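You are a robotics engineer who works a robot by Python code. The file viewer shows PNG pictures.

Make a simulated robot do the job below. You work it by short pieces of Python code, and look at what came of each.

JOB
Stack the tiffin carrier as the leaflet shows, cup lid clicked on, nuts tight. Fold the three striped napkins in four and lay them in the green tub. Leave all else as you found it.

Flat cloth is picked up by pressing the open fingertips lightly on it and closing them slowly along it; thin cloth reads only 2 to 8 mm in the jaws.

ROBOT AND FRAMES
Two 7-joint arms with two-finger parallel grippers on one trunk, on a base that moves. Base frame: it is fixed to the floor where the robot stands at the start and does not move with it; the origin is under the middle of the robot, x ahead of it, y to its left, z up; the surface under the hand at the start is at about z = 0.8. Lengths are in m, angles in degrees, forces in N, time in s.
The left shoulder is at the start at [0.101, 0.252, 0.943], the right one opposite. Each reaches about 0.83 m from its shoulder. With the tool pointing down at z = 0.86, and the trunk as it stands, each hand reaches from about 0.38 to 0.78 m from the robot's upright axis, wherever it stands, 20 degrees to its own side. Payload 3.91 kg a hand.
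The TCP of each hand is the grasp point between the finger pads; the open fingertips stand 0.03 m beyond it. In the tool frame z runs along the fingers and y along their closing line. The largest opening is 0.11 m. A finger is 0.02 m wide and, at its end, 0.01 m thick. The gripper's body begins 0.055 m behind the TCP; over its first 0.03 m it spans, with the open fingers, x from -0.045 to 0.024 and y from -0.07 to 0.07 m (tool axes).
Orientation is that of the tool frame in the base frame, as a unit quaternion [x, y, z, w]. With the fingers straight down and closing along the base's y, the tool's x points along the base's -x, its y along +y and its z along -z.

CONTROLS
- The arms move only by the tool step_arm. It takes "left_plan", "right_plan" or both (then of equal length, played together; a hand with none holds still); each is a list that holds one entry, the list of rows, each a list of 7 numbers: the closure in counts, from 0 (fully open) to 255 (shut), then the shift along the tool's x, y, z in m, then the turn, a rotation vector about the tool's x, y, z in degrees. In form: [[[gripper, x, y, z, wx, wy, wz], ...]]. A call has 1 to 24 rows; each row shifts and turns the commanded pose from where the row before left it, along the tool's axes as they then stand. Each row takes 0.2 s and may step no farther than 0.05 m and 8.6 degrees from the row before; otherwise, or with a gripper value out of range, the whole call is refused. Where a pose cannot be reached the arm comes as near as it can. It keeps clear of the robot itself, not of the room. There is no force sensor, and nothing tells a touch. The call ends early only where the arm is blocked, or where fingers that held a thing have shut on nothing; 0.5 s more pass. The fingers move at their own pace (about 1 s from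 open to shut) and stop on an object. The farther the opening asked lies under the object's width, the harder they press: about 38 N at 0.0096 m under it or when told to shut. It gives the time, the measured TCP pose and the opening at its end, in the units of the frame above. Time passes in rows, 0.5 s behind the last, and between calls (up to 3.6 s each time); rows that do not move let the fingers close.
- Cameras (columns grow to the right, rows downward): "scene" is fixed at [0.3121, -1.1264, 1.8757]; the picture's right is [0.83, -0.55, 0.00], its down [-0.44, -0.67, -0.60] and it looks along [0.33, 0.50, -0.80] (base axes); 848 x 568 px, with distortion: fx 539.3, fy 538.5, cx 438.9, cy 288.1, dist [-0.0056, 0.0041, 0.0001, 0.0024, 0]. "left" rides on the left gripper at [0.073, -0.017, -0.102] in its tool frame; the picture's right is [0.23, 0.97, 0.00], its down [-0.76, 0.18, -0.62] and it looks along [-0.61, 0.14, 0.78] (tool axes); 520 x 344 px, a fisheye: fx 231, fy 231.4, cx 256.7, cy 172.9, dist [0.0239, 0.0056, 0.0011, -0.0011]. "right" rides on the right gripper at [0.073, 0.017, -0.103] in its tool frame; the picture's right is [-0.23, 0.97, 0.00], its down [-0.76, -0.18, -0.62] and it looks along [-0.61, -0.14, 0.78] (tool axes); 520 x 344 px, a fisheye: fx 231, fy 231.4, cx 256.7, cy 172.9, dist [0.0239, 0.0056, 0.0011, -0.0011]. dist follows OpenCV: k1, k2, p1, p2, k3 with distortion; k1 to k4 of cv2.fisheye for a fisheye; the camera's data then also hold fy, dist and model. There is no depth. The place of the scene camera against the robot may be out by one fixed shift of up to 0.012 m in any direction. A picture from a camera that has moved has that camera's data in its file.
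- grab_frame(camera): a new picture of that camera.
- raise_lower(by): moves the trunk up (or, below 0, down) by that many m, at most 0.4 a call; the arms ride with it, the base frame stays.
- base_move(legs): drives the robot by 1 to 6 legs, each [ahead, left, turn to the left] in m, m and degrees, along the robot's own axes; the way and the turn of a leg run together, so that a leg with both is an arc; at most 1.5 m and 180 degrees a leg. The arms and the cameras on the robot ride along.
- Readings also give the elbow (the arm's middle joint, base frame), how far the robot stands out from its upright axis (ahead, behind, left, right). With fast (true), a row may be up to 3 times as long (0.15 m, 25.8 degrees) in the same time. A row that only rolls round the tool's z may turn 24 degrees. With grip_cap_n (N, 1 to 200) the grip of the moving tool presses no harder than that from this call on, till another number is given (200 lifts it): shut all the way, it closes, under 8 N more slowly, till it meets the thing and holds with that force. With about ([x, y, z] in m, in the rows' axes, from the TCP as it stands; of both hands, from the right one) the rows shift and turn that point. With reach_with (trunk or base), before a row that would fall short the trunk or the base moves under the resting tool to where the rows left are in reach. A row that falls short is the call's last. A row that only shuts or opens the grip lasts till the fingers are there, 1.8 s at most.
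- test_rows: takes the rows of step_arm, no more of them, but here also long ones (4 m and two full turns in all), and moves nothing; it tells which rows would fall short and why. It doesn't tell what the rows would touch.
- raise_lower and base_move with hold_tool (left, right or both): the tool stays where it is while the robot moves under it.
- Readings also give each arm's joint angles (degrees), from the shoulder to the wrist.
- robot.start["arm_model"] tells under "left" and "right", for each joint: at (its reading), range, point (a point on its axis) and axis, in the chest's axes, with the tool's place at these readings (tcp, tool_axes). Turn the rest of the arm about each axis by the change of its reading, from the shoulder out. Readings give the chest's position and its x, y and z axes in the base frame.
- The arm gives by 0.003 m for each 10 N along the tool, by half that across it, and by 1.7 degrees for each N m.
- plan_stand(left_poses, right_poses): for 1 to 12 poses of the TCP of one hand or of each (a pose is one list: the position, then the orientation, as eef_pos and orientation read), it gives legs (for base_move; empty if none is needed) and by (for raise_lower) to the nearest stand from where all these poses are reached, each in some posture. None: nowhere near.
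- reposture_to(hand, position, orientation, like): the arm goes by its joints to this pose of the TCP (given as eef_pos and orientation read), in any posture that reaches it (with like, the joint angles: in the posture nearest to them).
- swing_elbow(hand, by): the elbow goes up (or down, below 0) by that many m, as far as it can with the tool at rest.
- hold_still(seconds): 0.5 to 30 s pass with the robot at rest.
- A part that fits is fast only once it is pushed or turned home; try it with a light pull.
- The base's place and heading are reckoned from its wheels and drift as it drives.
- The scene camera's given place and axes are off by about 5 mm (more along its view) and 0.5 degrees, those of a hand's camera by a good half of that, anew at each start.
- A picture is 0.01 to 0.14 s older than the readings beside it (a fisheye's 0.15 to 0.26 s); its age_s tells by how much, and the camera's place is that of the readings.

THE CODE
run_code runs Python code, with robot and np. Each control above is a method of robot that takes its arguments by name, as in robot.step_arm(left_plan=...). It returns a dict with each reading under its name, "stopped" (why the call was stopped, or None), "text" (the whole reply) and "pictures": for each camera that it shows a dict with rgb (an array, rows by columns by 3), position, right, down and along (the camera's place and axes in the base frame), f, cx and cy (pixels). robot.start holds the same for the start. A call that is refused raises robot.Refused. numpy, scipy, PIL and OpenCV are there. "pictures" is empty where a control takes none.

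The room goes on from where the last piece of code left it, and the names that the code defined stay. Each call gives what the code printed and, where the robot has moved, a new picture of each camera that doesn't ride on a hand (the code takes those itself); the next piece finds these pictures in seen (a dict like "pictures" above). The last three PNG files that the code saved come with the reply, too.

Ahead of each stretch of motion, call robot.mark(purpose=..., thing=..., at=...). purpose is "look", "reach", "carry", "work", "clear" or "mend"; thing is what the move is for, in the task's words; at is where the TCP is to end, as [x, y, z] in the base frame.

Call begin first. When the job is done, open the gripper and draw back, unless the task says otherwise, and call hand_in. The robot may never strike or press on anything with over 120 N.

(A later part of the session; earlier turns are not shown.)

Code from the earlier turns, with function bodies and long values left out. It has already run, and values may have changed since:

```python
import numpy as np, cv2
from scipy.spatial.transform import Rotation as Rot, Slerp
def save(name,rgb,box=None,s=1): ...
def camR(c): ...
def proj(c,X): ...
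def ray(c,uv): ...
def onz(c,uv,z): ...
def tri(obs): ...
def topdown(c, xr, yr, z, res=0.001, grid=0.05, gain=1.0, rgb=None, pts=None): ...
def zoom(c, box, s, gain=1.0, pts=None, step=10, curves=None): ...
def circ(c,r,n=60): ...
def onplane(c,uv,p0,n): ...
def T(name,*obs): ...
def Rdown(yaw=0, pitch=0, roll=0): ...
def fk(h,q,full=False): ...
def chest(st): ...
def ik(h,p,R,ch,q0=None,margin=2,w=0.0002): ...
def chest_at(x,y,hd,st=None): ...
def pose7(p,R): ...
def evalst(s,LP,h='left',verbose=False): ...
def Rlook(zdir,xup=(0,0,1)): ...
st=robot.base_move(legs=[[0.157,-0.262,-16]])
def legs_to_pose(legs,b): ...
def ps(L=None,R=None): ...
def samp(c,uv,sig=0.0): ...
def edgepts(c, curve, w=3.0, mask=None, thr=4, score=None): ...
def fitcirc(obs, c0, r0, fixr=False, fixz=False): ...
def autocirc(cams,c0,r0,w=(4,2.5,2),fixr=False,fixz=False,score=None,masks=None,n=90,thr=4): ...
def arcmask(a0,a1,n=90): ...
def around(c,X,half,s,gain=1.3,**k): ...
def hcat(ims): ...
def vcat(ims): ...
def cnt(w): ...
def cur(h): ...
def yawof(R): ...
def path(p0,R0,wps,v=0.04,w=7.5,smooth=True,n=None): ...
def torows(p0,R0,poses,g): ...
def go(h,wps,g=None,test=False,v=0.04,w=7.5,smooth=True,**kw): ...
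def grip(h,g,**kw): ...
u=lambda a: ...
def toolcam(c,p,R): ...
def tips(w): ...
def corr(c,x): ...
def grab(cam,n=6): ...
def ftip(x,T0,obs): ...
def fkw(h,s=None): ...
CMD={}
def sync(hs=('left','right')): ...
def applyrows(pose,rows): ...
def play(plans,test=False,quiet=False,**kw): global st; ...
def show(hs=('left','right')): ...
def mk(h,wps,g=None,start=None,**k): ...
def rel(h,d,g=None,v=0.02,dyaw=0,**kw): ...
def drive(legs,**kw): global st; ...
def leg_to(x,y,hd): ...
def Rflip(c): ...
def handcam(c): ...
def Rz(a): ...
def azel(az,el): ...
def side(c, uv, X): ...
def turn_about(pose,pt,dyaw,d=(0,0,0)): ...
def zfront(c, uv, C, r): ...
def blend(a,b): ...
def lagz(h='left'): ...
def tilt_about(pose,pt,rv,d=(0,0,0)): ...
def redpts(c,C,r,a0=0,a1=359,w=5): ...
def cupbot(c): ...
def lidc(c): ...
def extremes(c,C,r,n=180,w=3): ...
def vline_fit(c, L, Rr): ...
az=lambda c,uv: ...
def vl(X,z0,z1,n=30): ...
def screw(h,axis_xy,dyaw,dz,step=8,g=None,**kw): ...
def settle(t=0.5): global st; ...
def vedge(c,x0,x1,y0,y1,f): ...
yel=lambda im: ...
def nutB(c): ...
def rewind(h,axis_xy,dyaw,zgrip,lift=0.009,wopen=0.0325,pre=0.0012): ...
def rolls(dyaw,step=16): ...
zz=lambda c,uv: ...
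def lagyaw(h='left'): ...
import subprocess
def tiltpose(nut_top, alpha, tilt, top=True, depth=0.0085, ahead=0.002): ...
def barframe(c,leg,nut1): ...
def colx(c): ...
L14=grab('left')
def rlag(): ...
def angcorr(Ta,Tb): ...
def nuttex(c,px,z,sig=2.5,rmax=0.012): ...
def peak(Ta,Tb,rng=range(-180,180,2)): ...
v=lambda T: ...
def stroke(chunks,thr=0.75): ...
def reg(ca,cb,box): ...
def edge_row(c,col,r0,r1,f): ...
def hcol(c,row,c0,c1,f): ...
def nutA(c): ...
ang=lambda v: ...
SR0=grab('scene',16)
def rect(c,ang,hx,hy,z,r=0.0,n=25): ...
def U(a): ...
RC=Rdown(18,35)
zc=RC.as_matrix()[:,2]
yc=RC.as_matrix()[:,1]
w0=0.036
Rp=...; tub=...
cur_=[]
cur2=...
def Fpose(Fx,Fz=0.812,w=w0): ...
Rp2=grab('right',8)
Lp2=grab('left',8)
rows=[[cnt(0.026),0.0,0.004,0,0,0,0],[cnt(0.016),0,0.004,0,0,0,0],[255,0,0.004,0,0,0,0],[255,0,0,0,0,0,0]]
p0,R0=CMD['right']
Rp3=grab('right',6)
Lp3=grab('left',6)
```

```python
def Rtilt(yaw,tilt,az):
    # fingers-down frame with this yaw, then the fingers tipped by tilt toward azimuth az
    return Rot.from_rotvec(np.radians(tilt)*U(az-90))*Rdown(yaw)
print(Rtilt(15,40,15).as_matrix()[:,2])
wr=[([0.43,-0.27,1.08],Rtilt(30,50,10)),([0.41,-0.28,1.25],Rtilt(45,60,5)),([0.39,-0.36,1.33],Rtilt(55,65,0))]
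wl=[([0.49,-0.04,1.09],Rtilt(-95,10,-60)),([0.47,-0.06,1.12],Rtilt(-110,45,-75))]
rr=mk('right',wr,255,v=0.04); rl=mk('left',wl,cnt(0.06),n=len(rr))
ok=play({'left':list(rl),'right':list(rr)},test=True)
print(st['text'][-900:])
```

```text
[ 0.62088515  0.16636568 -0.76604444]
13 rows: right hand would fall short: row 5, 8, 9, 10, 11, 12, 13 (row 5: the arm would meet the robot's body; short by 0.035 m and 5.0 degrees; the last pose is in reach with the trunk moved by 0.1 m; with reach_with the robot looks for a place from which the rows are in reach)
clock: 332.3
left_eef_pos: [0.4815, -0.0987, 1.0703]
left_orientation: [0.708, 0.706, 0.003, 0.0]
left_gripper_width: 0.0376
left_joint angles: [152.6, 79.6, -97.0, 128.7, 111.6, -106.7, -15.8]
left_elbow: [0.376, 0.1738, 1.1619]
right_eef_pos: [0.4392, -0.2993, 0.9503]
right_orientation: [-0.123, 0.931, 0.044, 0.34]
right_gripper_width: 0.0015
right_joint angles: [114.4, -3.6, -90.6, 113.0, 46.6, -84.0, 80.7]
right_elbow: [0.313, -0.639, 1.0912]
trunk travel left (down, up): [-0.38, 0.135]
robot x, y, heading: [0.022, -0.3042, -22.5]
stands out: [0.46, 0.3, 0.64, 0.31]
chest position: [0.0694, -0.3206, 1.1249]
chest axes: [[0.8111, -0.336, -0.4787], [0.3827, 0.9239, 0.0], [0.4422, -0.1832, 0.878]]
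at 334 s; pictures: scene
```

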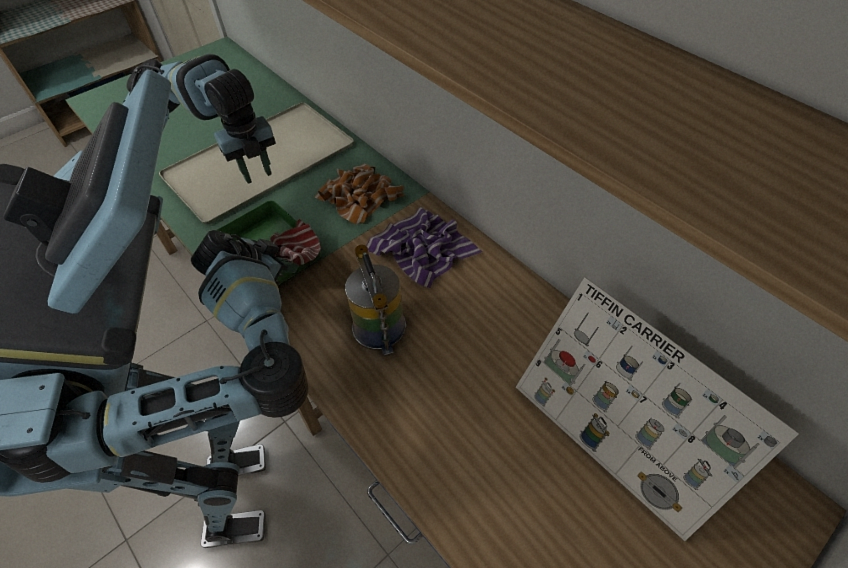

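```python
print(robot.start['text'][-500:])
wl=[([0.49,0.0,1.09],Rtilt(-95,10,-60)),([0.50,0.02,1.12],Rtilt(-110,45,-75))]
for name,wr in {
 'a':[([0.47,-0.27,1.08],Rtilt(30,40,25)),([0.50,-0.28,1.22],Rtilt(45,45,35)),([0.50,-0.34,1.30],Rtilt(55,55,40))],
 'b':[([0.47,-0.27,1.08],Rtilt(30,35,35)),([0.48,-0.29,1.22],Rtilt(45,45,55)),([0.45,-0.38,1.30],Rtilt(55,55,65))],
 'c':[([0.47,-0.27,1.08],Rtilt(30,30,25)),([0.50,-0.28,1.22],Rtilt(45,30,35)),([0.48,-0.36,1.28],Rtilt(55,35,40))]}.items():
    rr=mk('right',wr,255,v=0.04); rl=mk('left',wl,cnt(0.06),n=len(rr)); print(name)
    ok=play({'left':list(rl),'right':list(rr)},test=True)
```

```text
t_elbow: [0.2931, 0.4911, 1.0752]
right_eef_pos: [0.5142, -0.1745, 0.9649]
right_orientation: [-0.003, 1.0, 0.001, -0.002]
right_gripper_width: 0.1098
right_joint angles: [157.0, 36.4, -91.5, 96.4, 114.8, -102.4, 62.1]
right_elbow: [0.3531, -0.4252, 1.0771]
trunk travel left (down, up): [-0.202, 0.312]
robot x, y, heading: [0.0035, -0.0003, -0.0]
stands out: [0.56, 0.32, 0.56, 0.49]
chest position: [0.0853, 0.0, 0.9551]
chest axes: [[0.7787, 0.0, -0.6274], [0.0, 1.0, 0.0], [0.6274, 0.0, 0.7787]]
a
12 rows: every row is in reach
b
13 rows: every row is in reach
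c
12 rows: every row is in reach
at 334 s; pictures: scene
```

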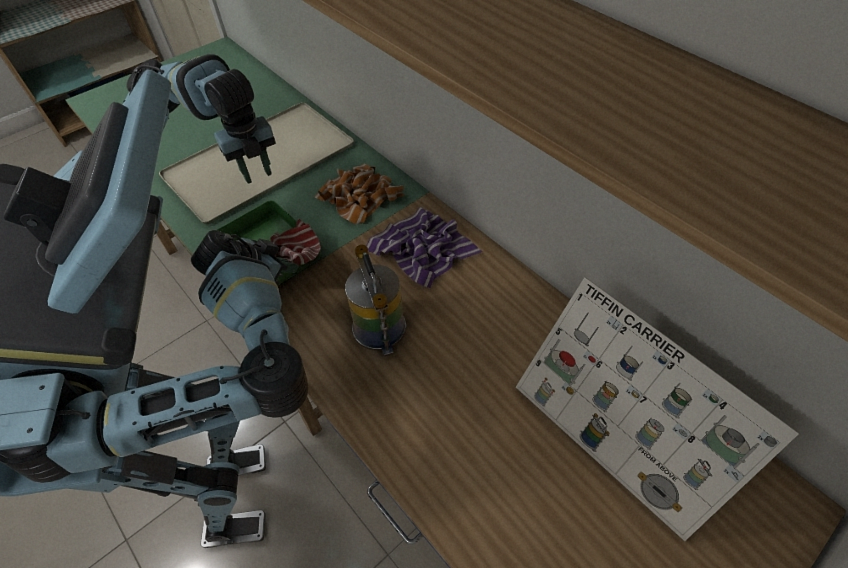

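```python
show()
wl=[([0.49,0.0,1.09],Rtilt(-95,10,-60)),([0.50,0.02,1.12],Rtilt(-110,45,-75))]
wr=[([0.47,-0.27,1.08],Rtilt(30,35,35)),([0.48,-0.28,1.23],Rtilt(45,45,55)),([0.46,-0.34,1.33],Rtilt(55,55,65))]
rr=mk('right',wr,255,v=0.035); rl=mk('left',wl,cnt(0.06),n=len(rr))
if play({'left':list(rl),'right':list(rr)},test=True):
    robot.mark(purpose="carry",thing="red striped napkin",at=[0.46,-0.34,1.33])
    play({'left':rl,'right':rr}); settle(1.0)
    Lh=grab('left',6); Rh=grab('right',6); Sh=grab('scene',6)
    save('a.png',zoom(Lh,(0,0,520,260),2.6,gain=1.5))
    save('b.png',zoom(Rh,(0,0,520,260),2.6,gain=1.5))
```

```text
left [ 0.4815 -0.0987  1.0703] yaw -90.2 z [ 0.004  0.004 -1.   ] w 0.0376 | lag mm [1.5 1.3 0.3] deg [ 0.2 -0.2 -0.2] | q [152.6, 79.6, -97.0, 128.7, 111.6, -106.7, -15.8] elb [0.376, 0.1738, 1.1619]
right [ 0.4392 -0.2993  0.9503] yaw 15.1 z [ 0.623  0.166 -0.765] w 0.0015 | lag mm [-0.8  0.7  0.3] deg [-0.1 -0.1  0. ] | q [114.4, -3.6, -90.6, 113.0, 46.6, -84.0, 80.7] elb [0.313, -0.639, 1.0912]
14 rows: every row is in reach
left [0.5009 0.0218 1.121 ] yaw -119.6 z [ 0.184 -0.681 -0.709] w 0.0597 | lag mm [0.9 1.8 1. ] deg [0.1 0.  0.1] | q [147.2, 111.0, -82.7, 113.8, 126.7, -91.7, -72.8] elb [0.2289, 0.2339, 1.076]
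right [ 0.4595 -0.3396  1.3307] yaw 47.6 z [ 0.344  0.744 -0.572] w 0.0015 | lag mm [-0.5  0.4  0.7] deg [0.2 0.1 0. ] | q [131.7, 0.3, -44.2, 81.6, 97.3, -81.4, 12.8] elb [0.2911, -0.6641, 1.2131]
at 343 s; pictures: scene, a.png, b.png
```

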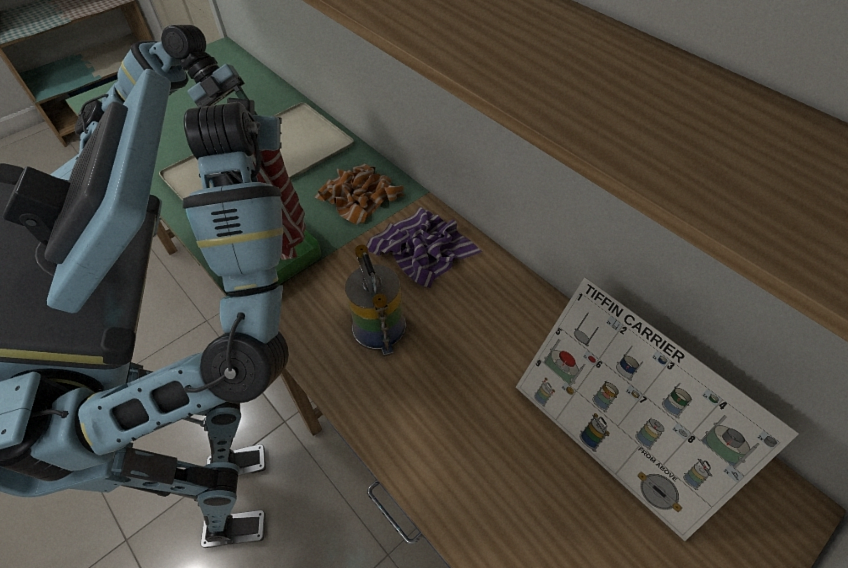

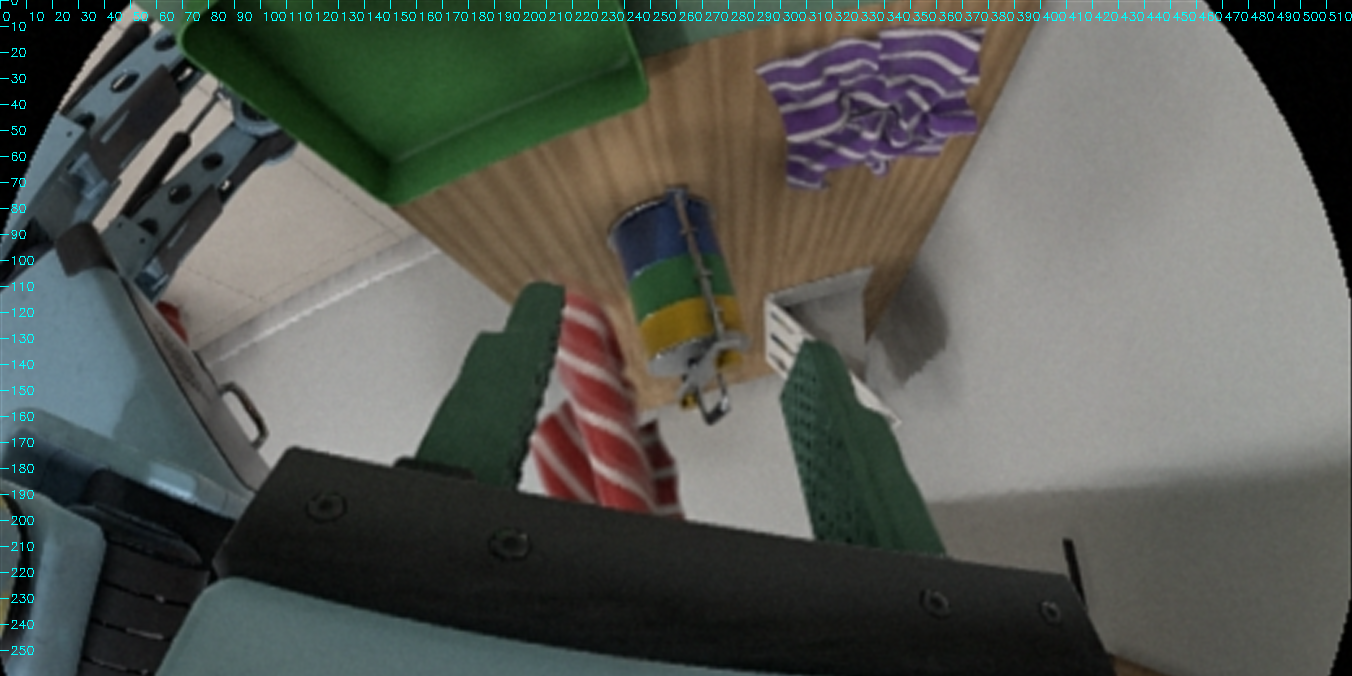

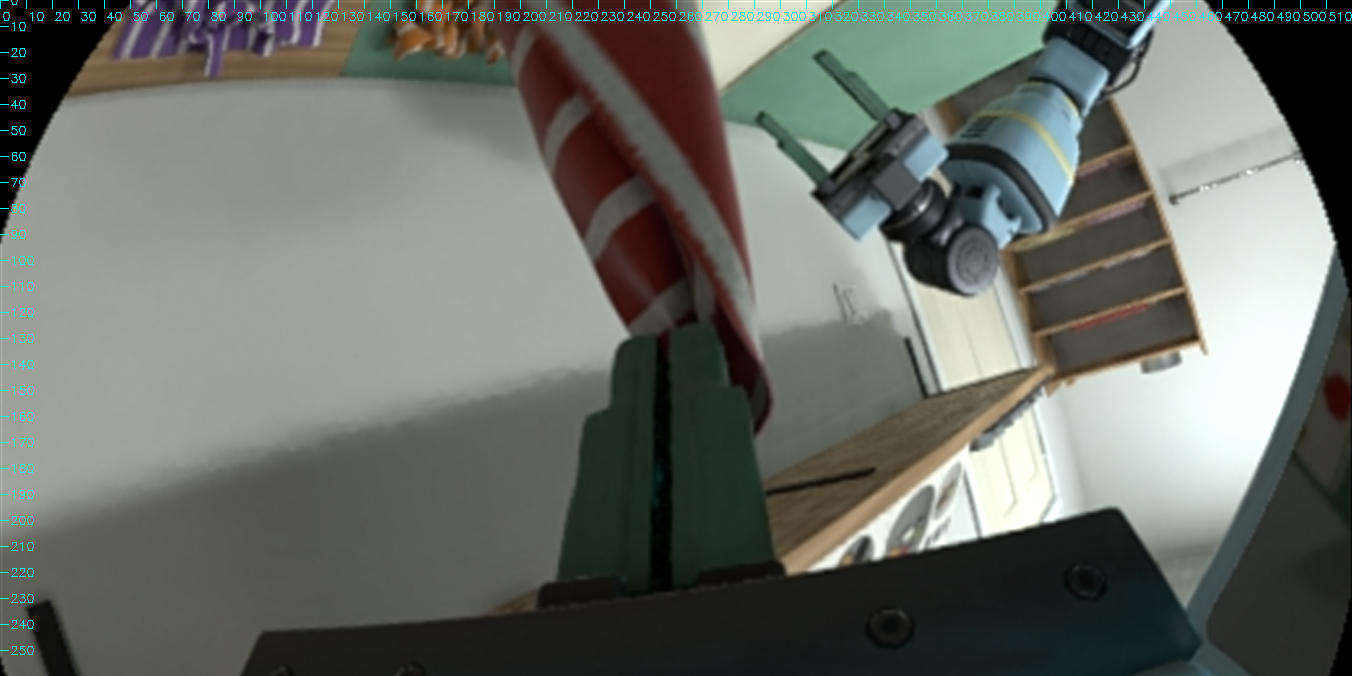

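```python
save('a.png',hcat([zoom(Lh,(180,95,280,210),6,gain=1.6),zoom(Sh,(240,120,330,290),4,gain=1.8)]))
for uv in [(222,112),(204,166),(253,161),(258,199)]:
    print(uv,[onplane(Lh,uv,np.array([0,y,0]),np.array([0,1,0])).round(3) for y in(-0.28,-0.32,-0.36)])
save('b.png',topdown(Sh,(0.3,1.1),(-1.35,-0.4),0.80,res=0.001,gain=1.6))
```

```text
(222, 112) [array([ 0.469, -0.28 ,  0.946]), array([ 0.467, -0.32 ,  0.927]), array([ 0.465, -0.36 ,  0.908])]
(204, 166) [array([ 0.41 , -0.28 ,  1.044]), array([ 0.403, -0.32 ,  1.034]), array([ 0.395, -0.36 ,  1.024])]
(253, 161) [array([ 0.503, -0.28 ,  1.059]), array([ 0.504, -0.32 ,  1.051]), array([ 0.505, -0.36 ,  1.043])]
(258, 199) [array([ 0.493, -0.28 ,  1.13 ]), array([ 0.494, -0.32 ,  1.129]), array([ 0.494, -0.36 ,  1.127])]
at 343 s; pictures: a.png, b.png
```

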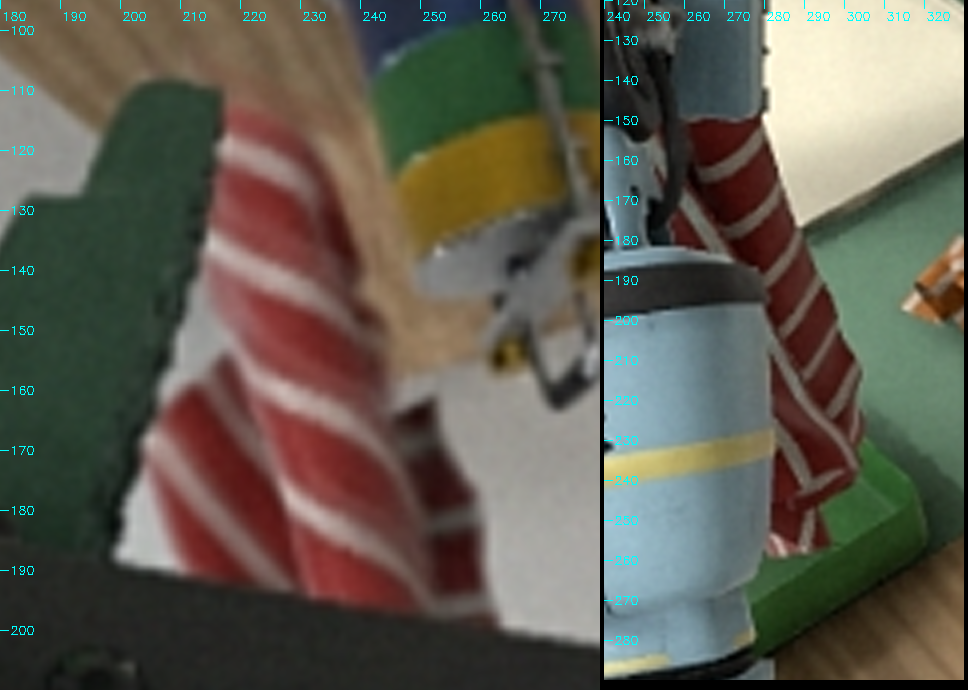

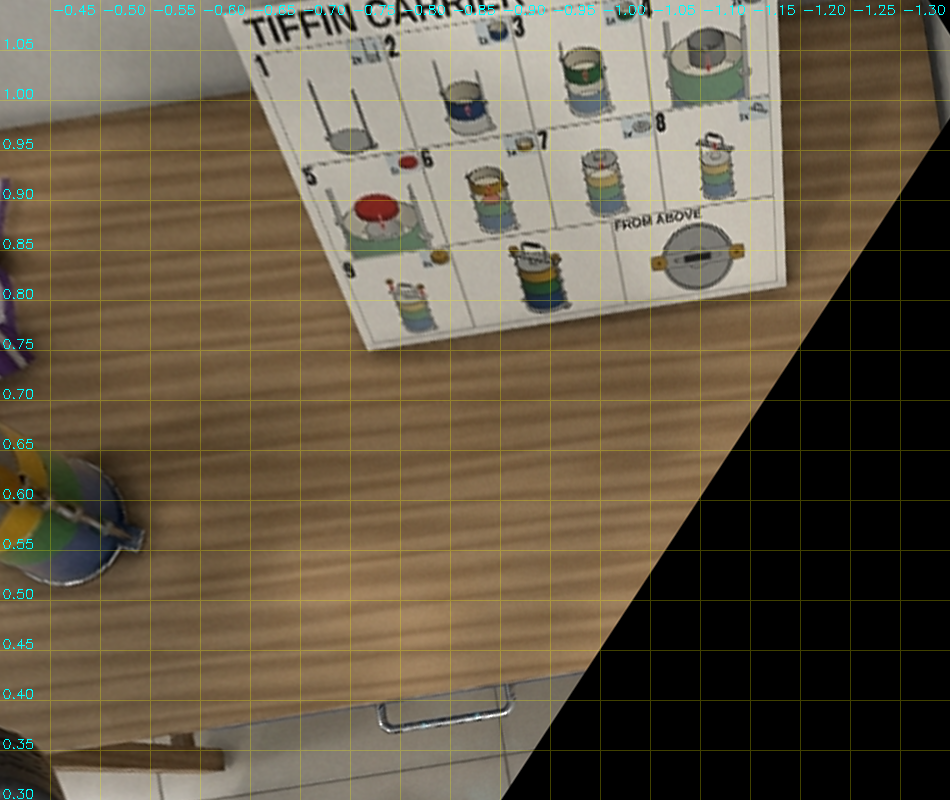

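```python
b=st['robot x, y, heading']; Rb=Rot.from_euler('z',b[2],degrees=True)
for z in (1.35,1.4,1.45,1.5,1.55):
    print(z,[Rb.inv().apply(onz(Sh,uv,z)-[b[0],b[1],0])[:2].round(3) for uv in [(150,69),(168,78),(52,310),(100,290),(125,362),(158,200)]])
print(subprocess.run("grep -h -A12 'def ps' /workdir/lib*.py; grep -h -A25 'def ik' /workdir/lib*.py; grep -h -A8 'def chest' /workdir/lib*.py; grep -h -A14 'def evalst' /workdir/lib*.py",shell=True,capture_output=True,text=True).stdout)
```

```text
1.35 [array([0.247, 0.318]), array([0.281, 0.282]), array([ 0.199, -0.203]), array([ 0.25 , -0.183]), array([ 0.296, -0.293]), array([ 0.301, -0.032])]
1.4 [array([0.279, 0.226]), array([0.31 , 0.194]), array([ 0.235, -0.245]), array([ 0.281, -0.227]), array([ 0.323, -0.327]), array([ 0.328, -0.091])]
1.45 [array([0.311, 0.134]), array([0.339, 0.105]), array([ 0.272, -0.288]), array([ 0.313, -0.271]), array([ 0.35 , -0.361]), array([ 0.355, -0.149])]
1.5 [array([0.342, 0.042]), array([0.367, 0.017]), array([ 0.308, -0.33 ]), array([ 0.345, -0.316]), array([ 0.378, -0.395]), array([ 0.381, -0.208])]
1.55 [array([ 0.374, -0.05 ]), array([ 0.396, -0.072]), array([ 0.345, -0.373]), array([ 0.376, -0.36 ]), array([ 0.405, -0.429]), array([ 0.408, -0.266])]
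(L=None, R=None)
at 343 s; pictures: none, as the robot has not moved
```

```python
W=(0.05,-0.93,8.7)
leg=leg_to(*W); print(leg)
robot.mark(purpose="carry",thing="red striped napkin",at=[0.443,-0.733,1.33])
drive([leg]); settle(1.0); show()
Lh=grab('left',6); Rh=grab('right',6); Sh=grab('scene',6)
save('a.png',zoom(Lh,(0,0,520,260),2.6,gain=1.5))
```

```text
[0.1042622626655703, -0.6256046355142846, 31.2]
[0.0453, -0.9358, 7.4] None
left [ 0.3018 -0.4165  1.1209] yaw -89.6 z [ 0.499 -0.498 -0.709] w 0.0597 | lag mm [-0.1  0.1  0. ] deg [-0.1 -0.1  0. ] | q [147.3, 111.0, -82.7, 113.8, 126.6, -91.7, -72.8] elb [-0.04, -0.3669, 1.076]
right [ 0.445  -0.7505  1.3301] yaw 77.4 z [-0.07   0.817 -0.572] w 0.0015 | lag mm [-0.2  0.1  0. ] deg [0. 0. 0.] | q [131.6, 0.2, -44.3, 81.6, 97.2, -81.3, 12.8] elb [0.46, -1.1159, 1.2131]
at 351 s; pictures: scene, a.png
```

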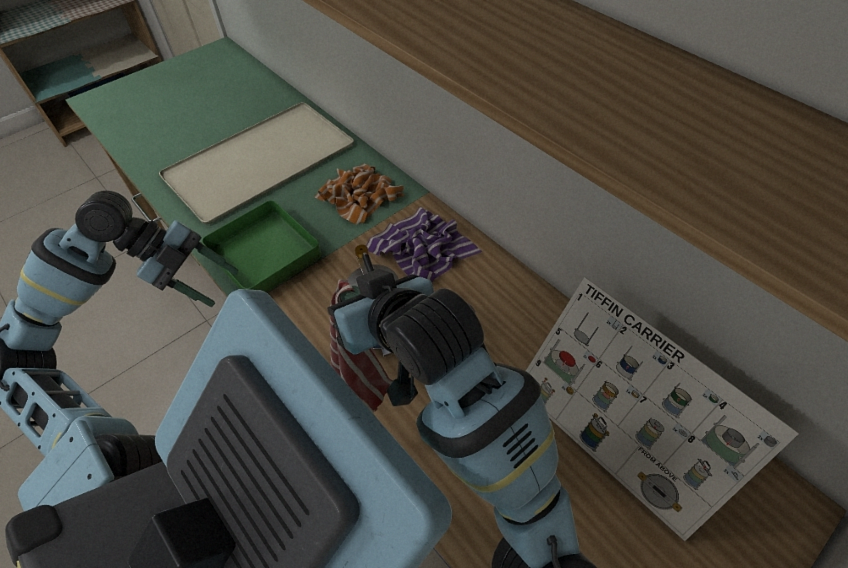

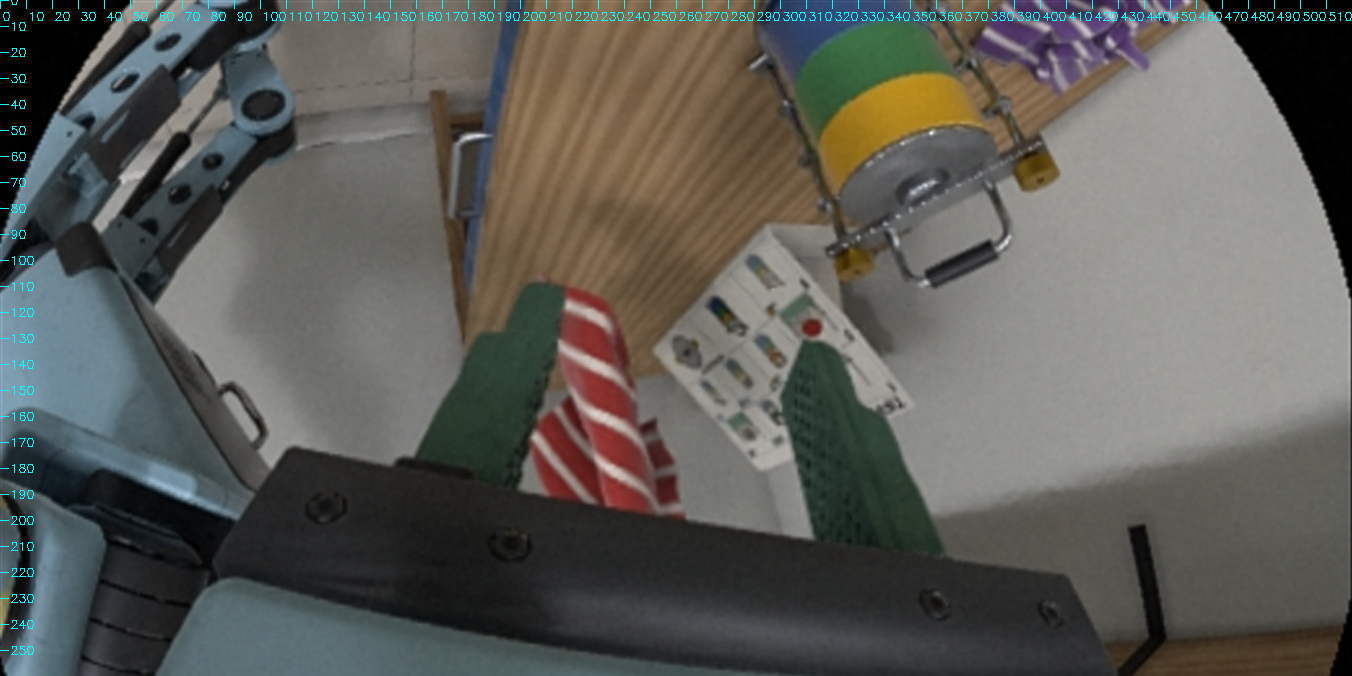

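```python
ep=[np.array([onplane(Lh,uv,np.array([0,y,0]),np.array([0,1,0])) for y in np.arange(-0.85,-0.65,0.01)]) for uv in [(204,166),(253,161)]]
save('a.png',hcat([zoom(Lh,(180,95,280,210),6,gain=1.6),zoom(Sh,(315,275,415,425),5,gain=2.0,curves=ep)]))
print(ep[0][[0,-1]],ep[1][[0,-1]])
```

```text
[[ 0.41628175 -0.85        1.01216981]
 [ 0.35135992 -0.66        1.05946246]] [[ 0.55831537 -0.85        1.01833527]
 [ 0.44316677 -0.66        1.06344765]]
at 351 s; pictures: a.png
```

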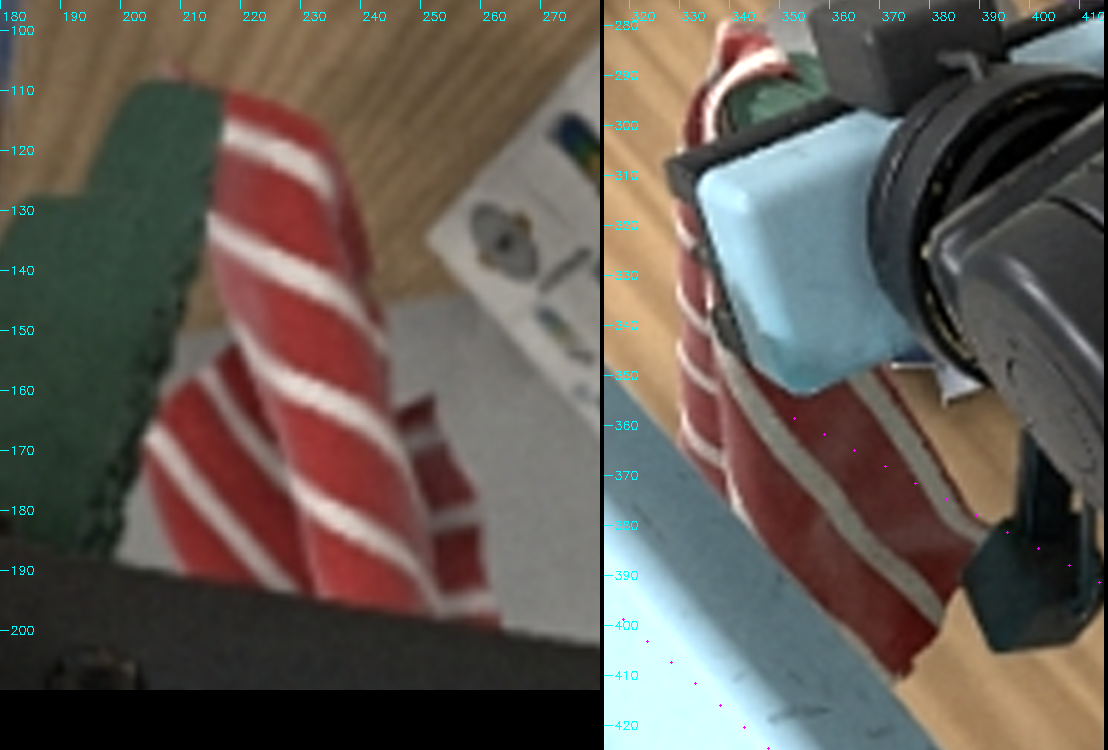

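```python
wr=[([0.54,-0.83,1.30],Rtilt(20,38,55)),([0.62,-0.90,1.27],Rtilt(-55,25,10))]
wl=[([0.40,-0.58,1.08],Rtilt(-70,58,-50)),([0.49,-0.73,1.00],Rtilt(-50,72,-50))]
rr=mk('right',wr,255,v=0.035,w=7); rl=mk('left',wl,cnt(0.06),n=len(rr))
if play({'left':list(rl),'right':list(rr)},test=True):
    robot.mark(purpose="reach",thing="red striped napkin",at=[0.60,-0.87,0.97])
    play({'left':rl,'right':rr}); settle(1.0)
    Lh=grab('left',6); Rh=grab('right',6); Sh=grab('scene',6)
    save('a.png',zoom(Lh,(100,0,420,240),4,gain=1.5))
    save('b.png',zoom(Rh,(100,0,420,240),3,gain=1.5))
```

```text
22 rows: every row is in reach
left [ 0.4903 -0.7304  1.0001] yaw -50.1 z [ 0.612 -0.727 -0.312] w 0.0597 | lag mm [ 0.3 -0.4  0.1] deg [0.2 0.  0.1] | q [114.7, 70.8, -97.7, 133.6, 52.4, -12.5, 30.2] elb [0.18, -0.3559, 1.102]
right [ 0.6198 -0.8999  1.2704] yaw -57.1 z [ 0.415  0.074 -0.907] w 0.0015 | lag mm [-0.2  0.1  0.4] deg [ 0.1  0.1 -0. ] | q [147.7, 8.0, -74.3, 63.8, 87.2, -105.4, 118.6] elb [0.434, -1.157, 1.285]
at 361 s; pictures: scene, a.png, b.png
```

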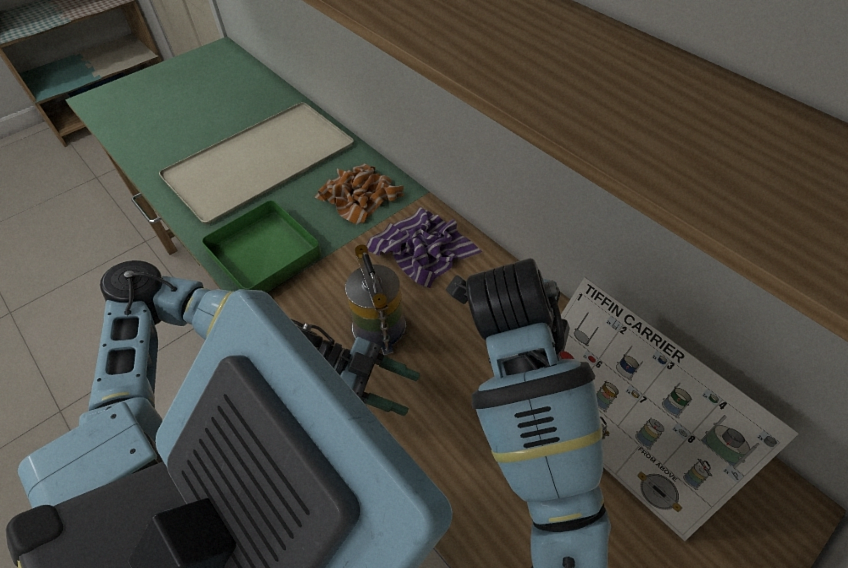

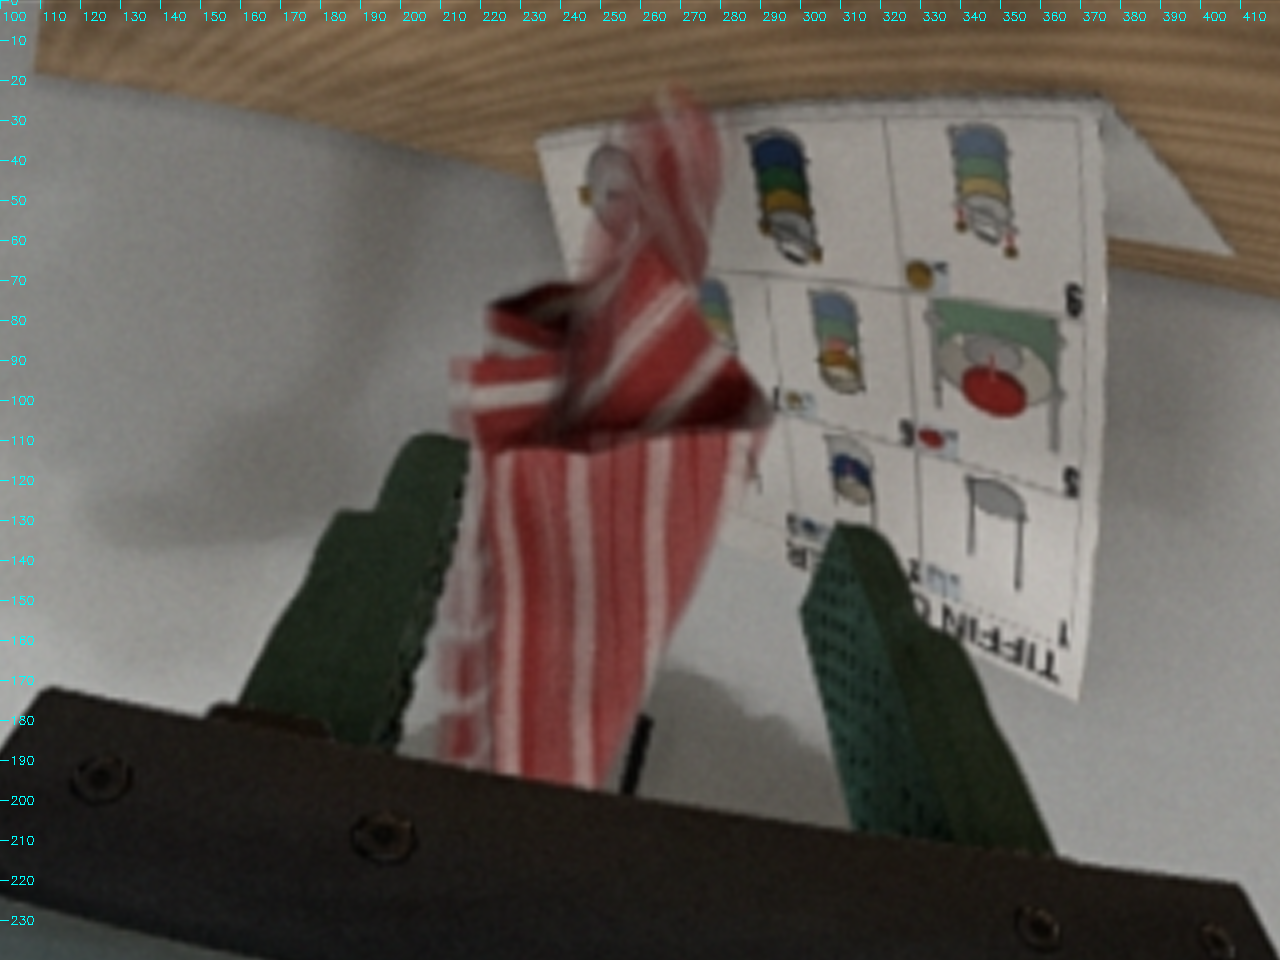

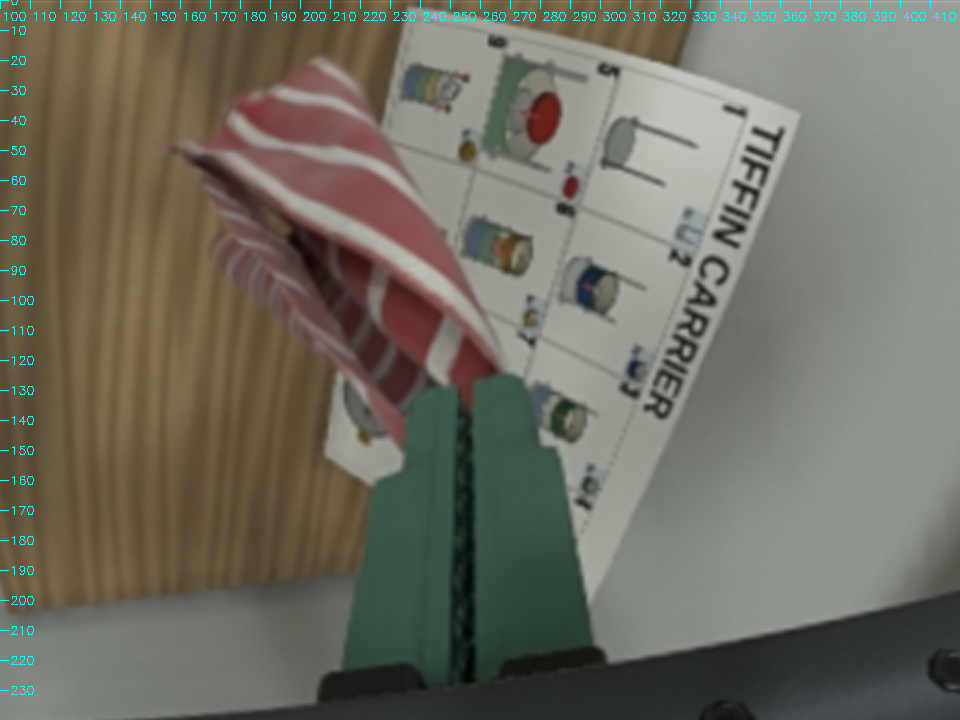

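```python
settle(2.0)
Lh=grab('left',4); Rh=grab('right',4)
save('a.png',zoom(Lh,(190,10,320,210),5.5,gain=1.7))
save('b.png',zoom(Rh,(140,0,290,160),6.5,gain=1.5))
```

```text
at 363 s; pictures: scene, a.png, b.png
```

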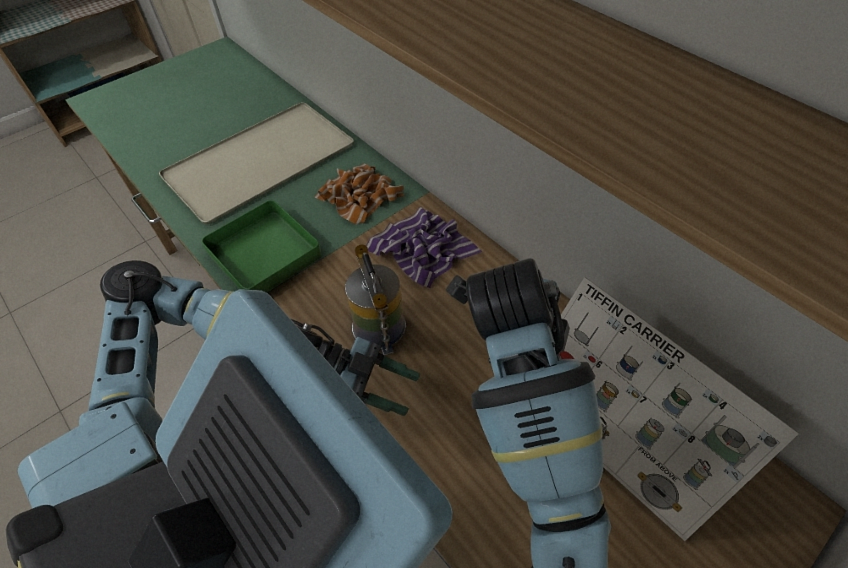

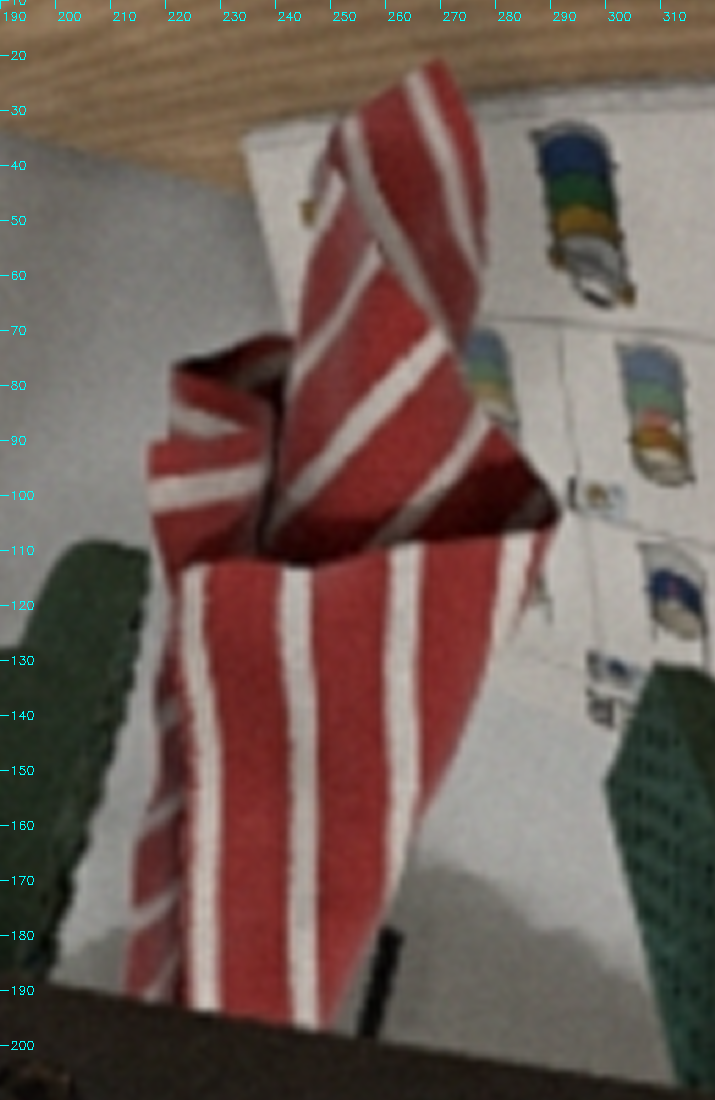

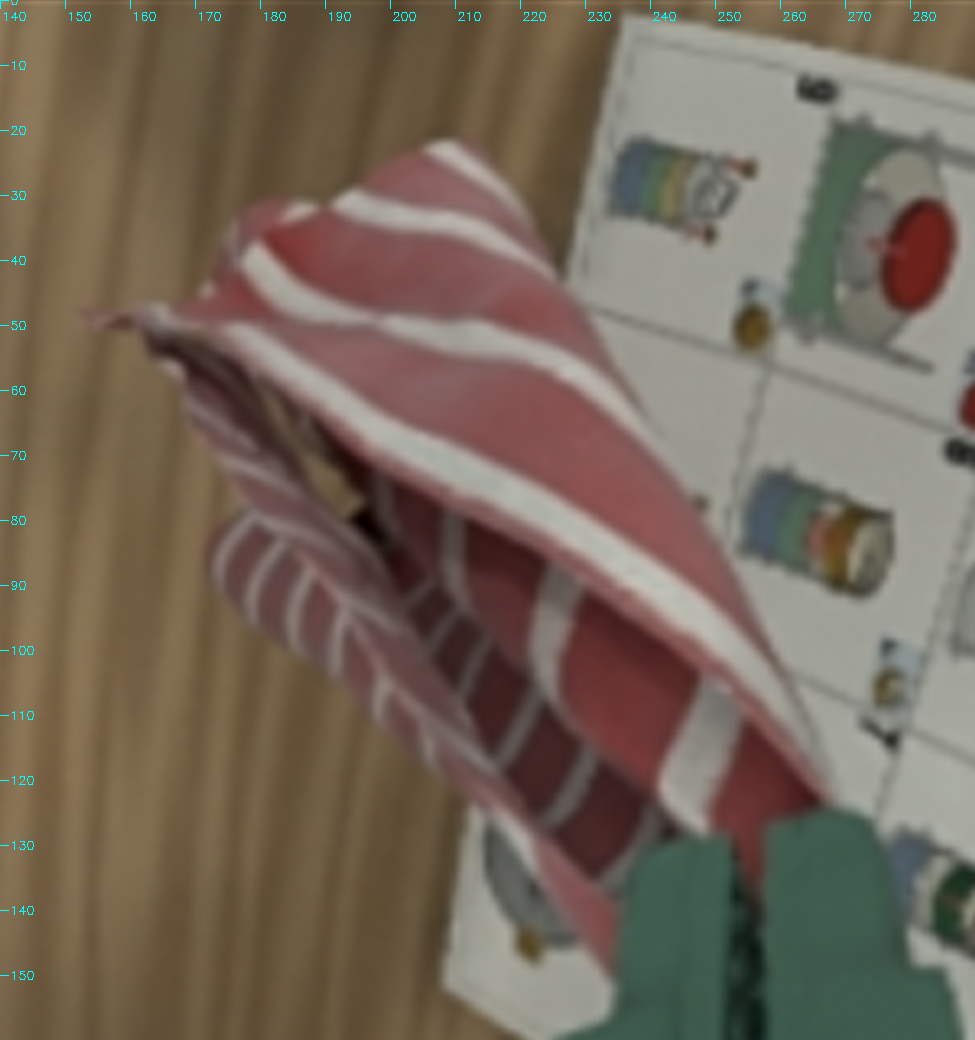

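```python
P={}
P['C4']=T('C4',(Lh,(222,113)),(Rh,(172.5,51.5)))
P['s1']=T('s1',(Lh,(225.5,112.5)),(Rh,(175,50)))
P['s2']=T('s2',(Lh,(244,113)),(Rh,(178,38.5)))
P['s3']=T('s3',(Lh,(263.5,109)),(Rh,(192,30)))
P['s4']=T('s4',(Lh,(284,107)),(Rh,(207,22)))
P['C2']=T('C2',(Lh,(217,90)),(Rh,(152.5,48.5)))
print(P['C4'])
for uv in [(226,150),(227,190)]:
    ep=np.array([Lh['position']+ray(Lh,uv)*d for d in np.arange(0.25,0.45,0.01)]); print(uv,proj(Rh,ep).round(0).tolist())
```

```text
C4 [ 0.5987 -0.9028  1.0045] [array([6.5, 1.3]), array([-5.9,  2.8])]
s1 [ 0.6022 -0.9001  1.003 ] [array([6.3, 1.4]), array([-5.7,  2.7])]
s2 [ 0.6084 -0.8794  0.9974] [array([1.5, 0.4]), array([-1.3,  0.7])]
s3 [ 0.6269 -0.8635  0.9868] [array([1.5, 0.5]), array([-1.3,  0.8])]
s4 [ 0.6472 -0.8464  0.9781] [array([1.6, 0.6]), array([-1.3,  0.8])]
C2 [ 0.5768 -0.9049  0.9739] [array([2.1, 0.3]), array([-1.7,  0.8])]
[ 0.59869334 -0.90275469  1.00452785]
(226, 150) [[145.0, 1.0], [148.0, 8.0], [152.0, 15.0], [155.0, 22.0], [159.0, 29.0], [162.0, 36.0], [166.0, 43.0], [169.0, 50.0], [173.0, 57.0], [176.0, 64.0], [180.0, 71.0], [183.0, 78.0], [187.0, 85.0], [190.0, 91.0], [194.0, 98.0], [197.0, 105.0], [201.0, 111.0], [204.0, 118.0], [207.0, 124.0], [211.0, 130.0]]
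(227, 190) [[147.0, -15.0], [150.0, -8.0], [154.0, -1.0], [158.0, 6.0], [163.0, 14.0], [167.0, 22.0], [171.0, 30.0], [176.0, 38.0], [180.0, 46.0], [185.0, 54.0], [189.0, 63.0], [194.0, 71.0], [198.0, 80.0], [203.0, 88.0], [208.0, 97.0], [213.0, 105.0], [217.0, 113.0], [222.0, 122.0], [226.0, 130.0], [231.0, 138.0]]
at 363 s; pictures: none, as the robot has not moved
```

```python
P['C4']=T('C4',(Lh,(222,113)),(Rh,(161.5,49.5)))
ep=np.array([Lh['position']+ray(Lh,(221,77))*d for d in np.arange(0.29,0.38,0.01)]); print(proj(Rh,ep).round(0).tolist(), ep[[0,-1]])
pr,Rr=CMD['right']; tip=pr+Rr.apply([0,0,0.025])
C2n=tip+Rz(-40).apply(P['C2']-tip); print(C2n)
Rr2=Rtilt(-95,25,0); pr2=tip-Rr2.apply([0,0,0.025])
RL=Rtilt(-15,88,-15)
pl2=C2n+[0,0,0.011]-0.11*U(-15)
rr=mk('right',[(pr2,Rr2)],255,n=11); rl=mk('left',[([0.47,-0.79,0.99],Rtilt(-32,80,-32)),(pl2,RL)],cnt(0.04),n=11)
if play({'left':list(rl),'right':list(rr)},test=True):
    play({'left':rl,'right':rr}); settle(2.5)
    Lh2=grab('left',4); Rh2=grab('right',4)
    save('a.png',zoom(Lh2,(170,0,350,210),5,gain=1.7,pts=[C2n]))
    save('b.png',zoom(Rh2,(140,0,330,160),6,gain=1.5,pts=[C2n]))
```

```text
C4 [ 0.5878 -0.8991  1.0032] [array([2. , 0.3]), array([-1.8,  0.8])]
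[[145.0, 36.0], [147.0, 41.0], [150.0, 47.0], [152.0, 52.0], [154.0, 58.0], [157.0, 63.0], [159.0, 68.0], [161.0, 73.0], [164.0, 78.0], [166.0, 83.0]] [[ 0.5637595  -0.88797409  0.95681342]
 [ 0.61534193 -0.96167512  0.95409124]]
[ 0.58501162 -0.86885042  0.97387034]
11 rows: left hand would fall short: row 5, 6, 7 (row 5: joint 4 at its end (1 is at the shoulder); short by 0.005 m and 1.0 degrees; another posture of the arm reaches the last pose; with reach_with the robot looks for a place from which the rows are in reach)
at 363 s; pictures: scene
```

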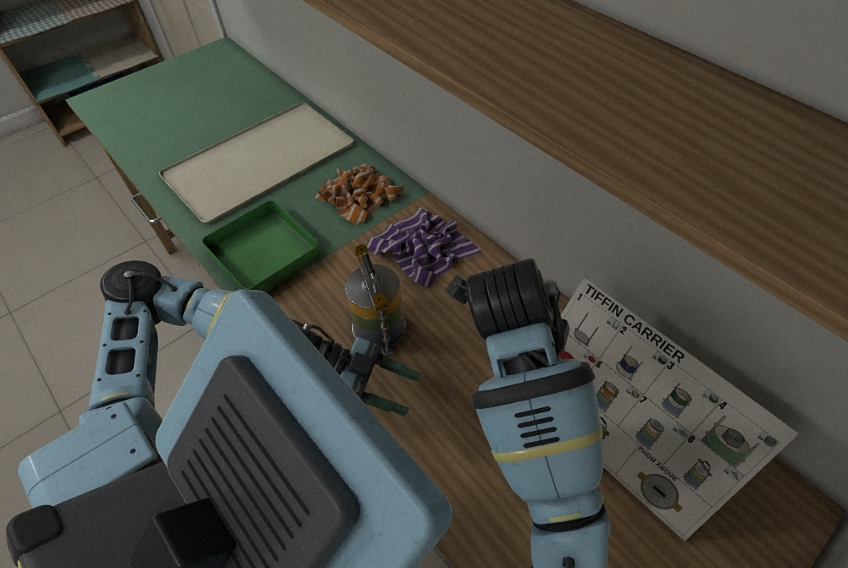

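```python
pl2=C2n+[0,0,0.011]-0.09*U(-15)
rl=mk('left',[([0.50,-0.81,0.99],Rtilt(-34,80,-34)),(pl2,RL)],cnt(0.04),n=11)
if play({'left':list(rl),'right':list(rr)},test=True):
    play({'left':rl,'right':rr}); settle(2.5)
    Lh2=grab('left',4); Rh2=grab('right',4)
    save('a.png',zoom(Lh2,(170,0,350,210),5,gain=1.7,pts=[C2n]))
    save('b.png',zoom(Rh2,(140,0,330,160),6,gain=1.5,pts=[C2n]))
```

```text
11 rows: every row is in reach
left [ 0.4985 -0.8459  0.9851] yaw -18.3 z [ 0.966 -0.256 -0.037] w 0.0407 | lag mm [ 0.4 -0.3  0.2] deg [0.2 0.1 0.1] | q [69.5, 30.2, -71.8, 137.2, -27.5, -72.7, 66.2] elb [0.268, -0.508, 0.894]
right [ 0.6199 -0.8981  1.2703] yaw -94.4 z [ 0.421  0.004 -0.907] w 0.0015 | lag mm [0.1 0.1 0.3] deg [0.2 0.1 0.1] | q [147.9, 5.4, -74.5, 61.0, 84.7, -108.5, 156.8] elb [0.431, -1.142, 1.287]
at 368 s; pictures: scene, a.png, b.png
```

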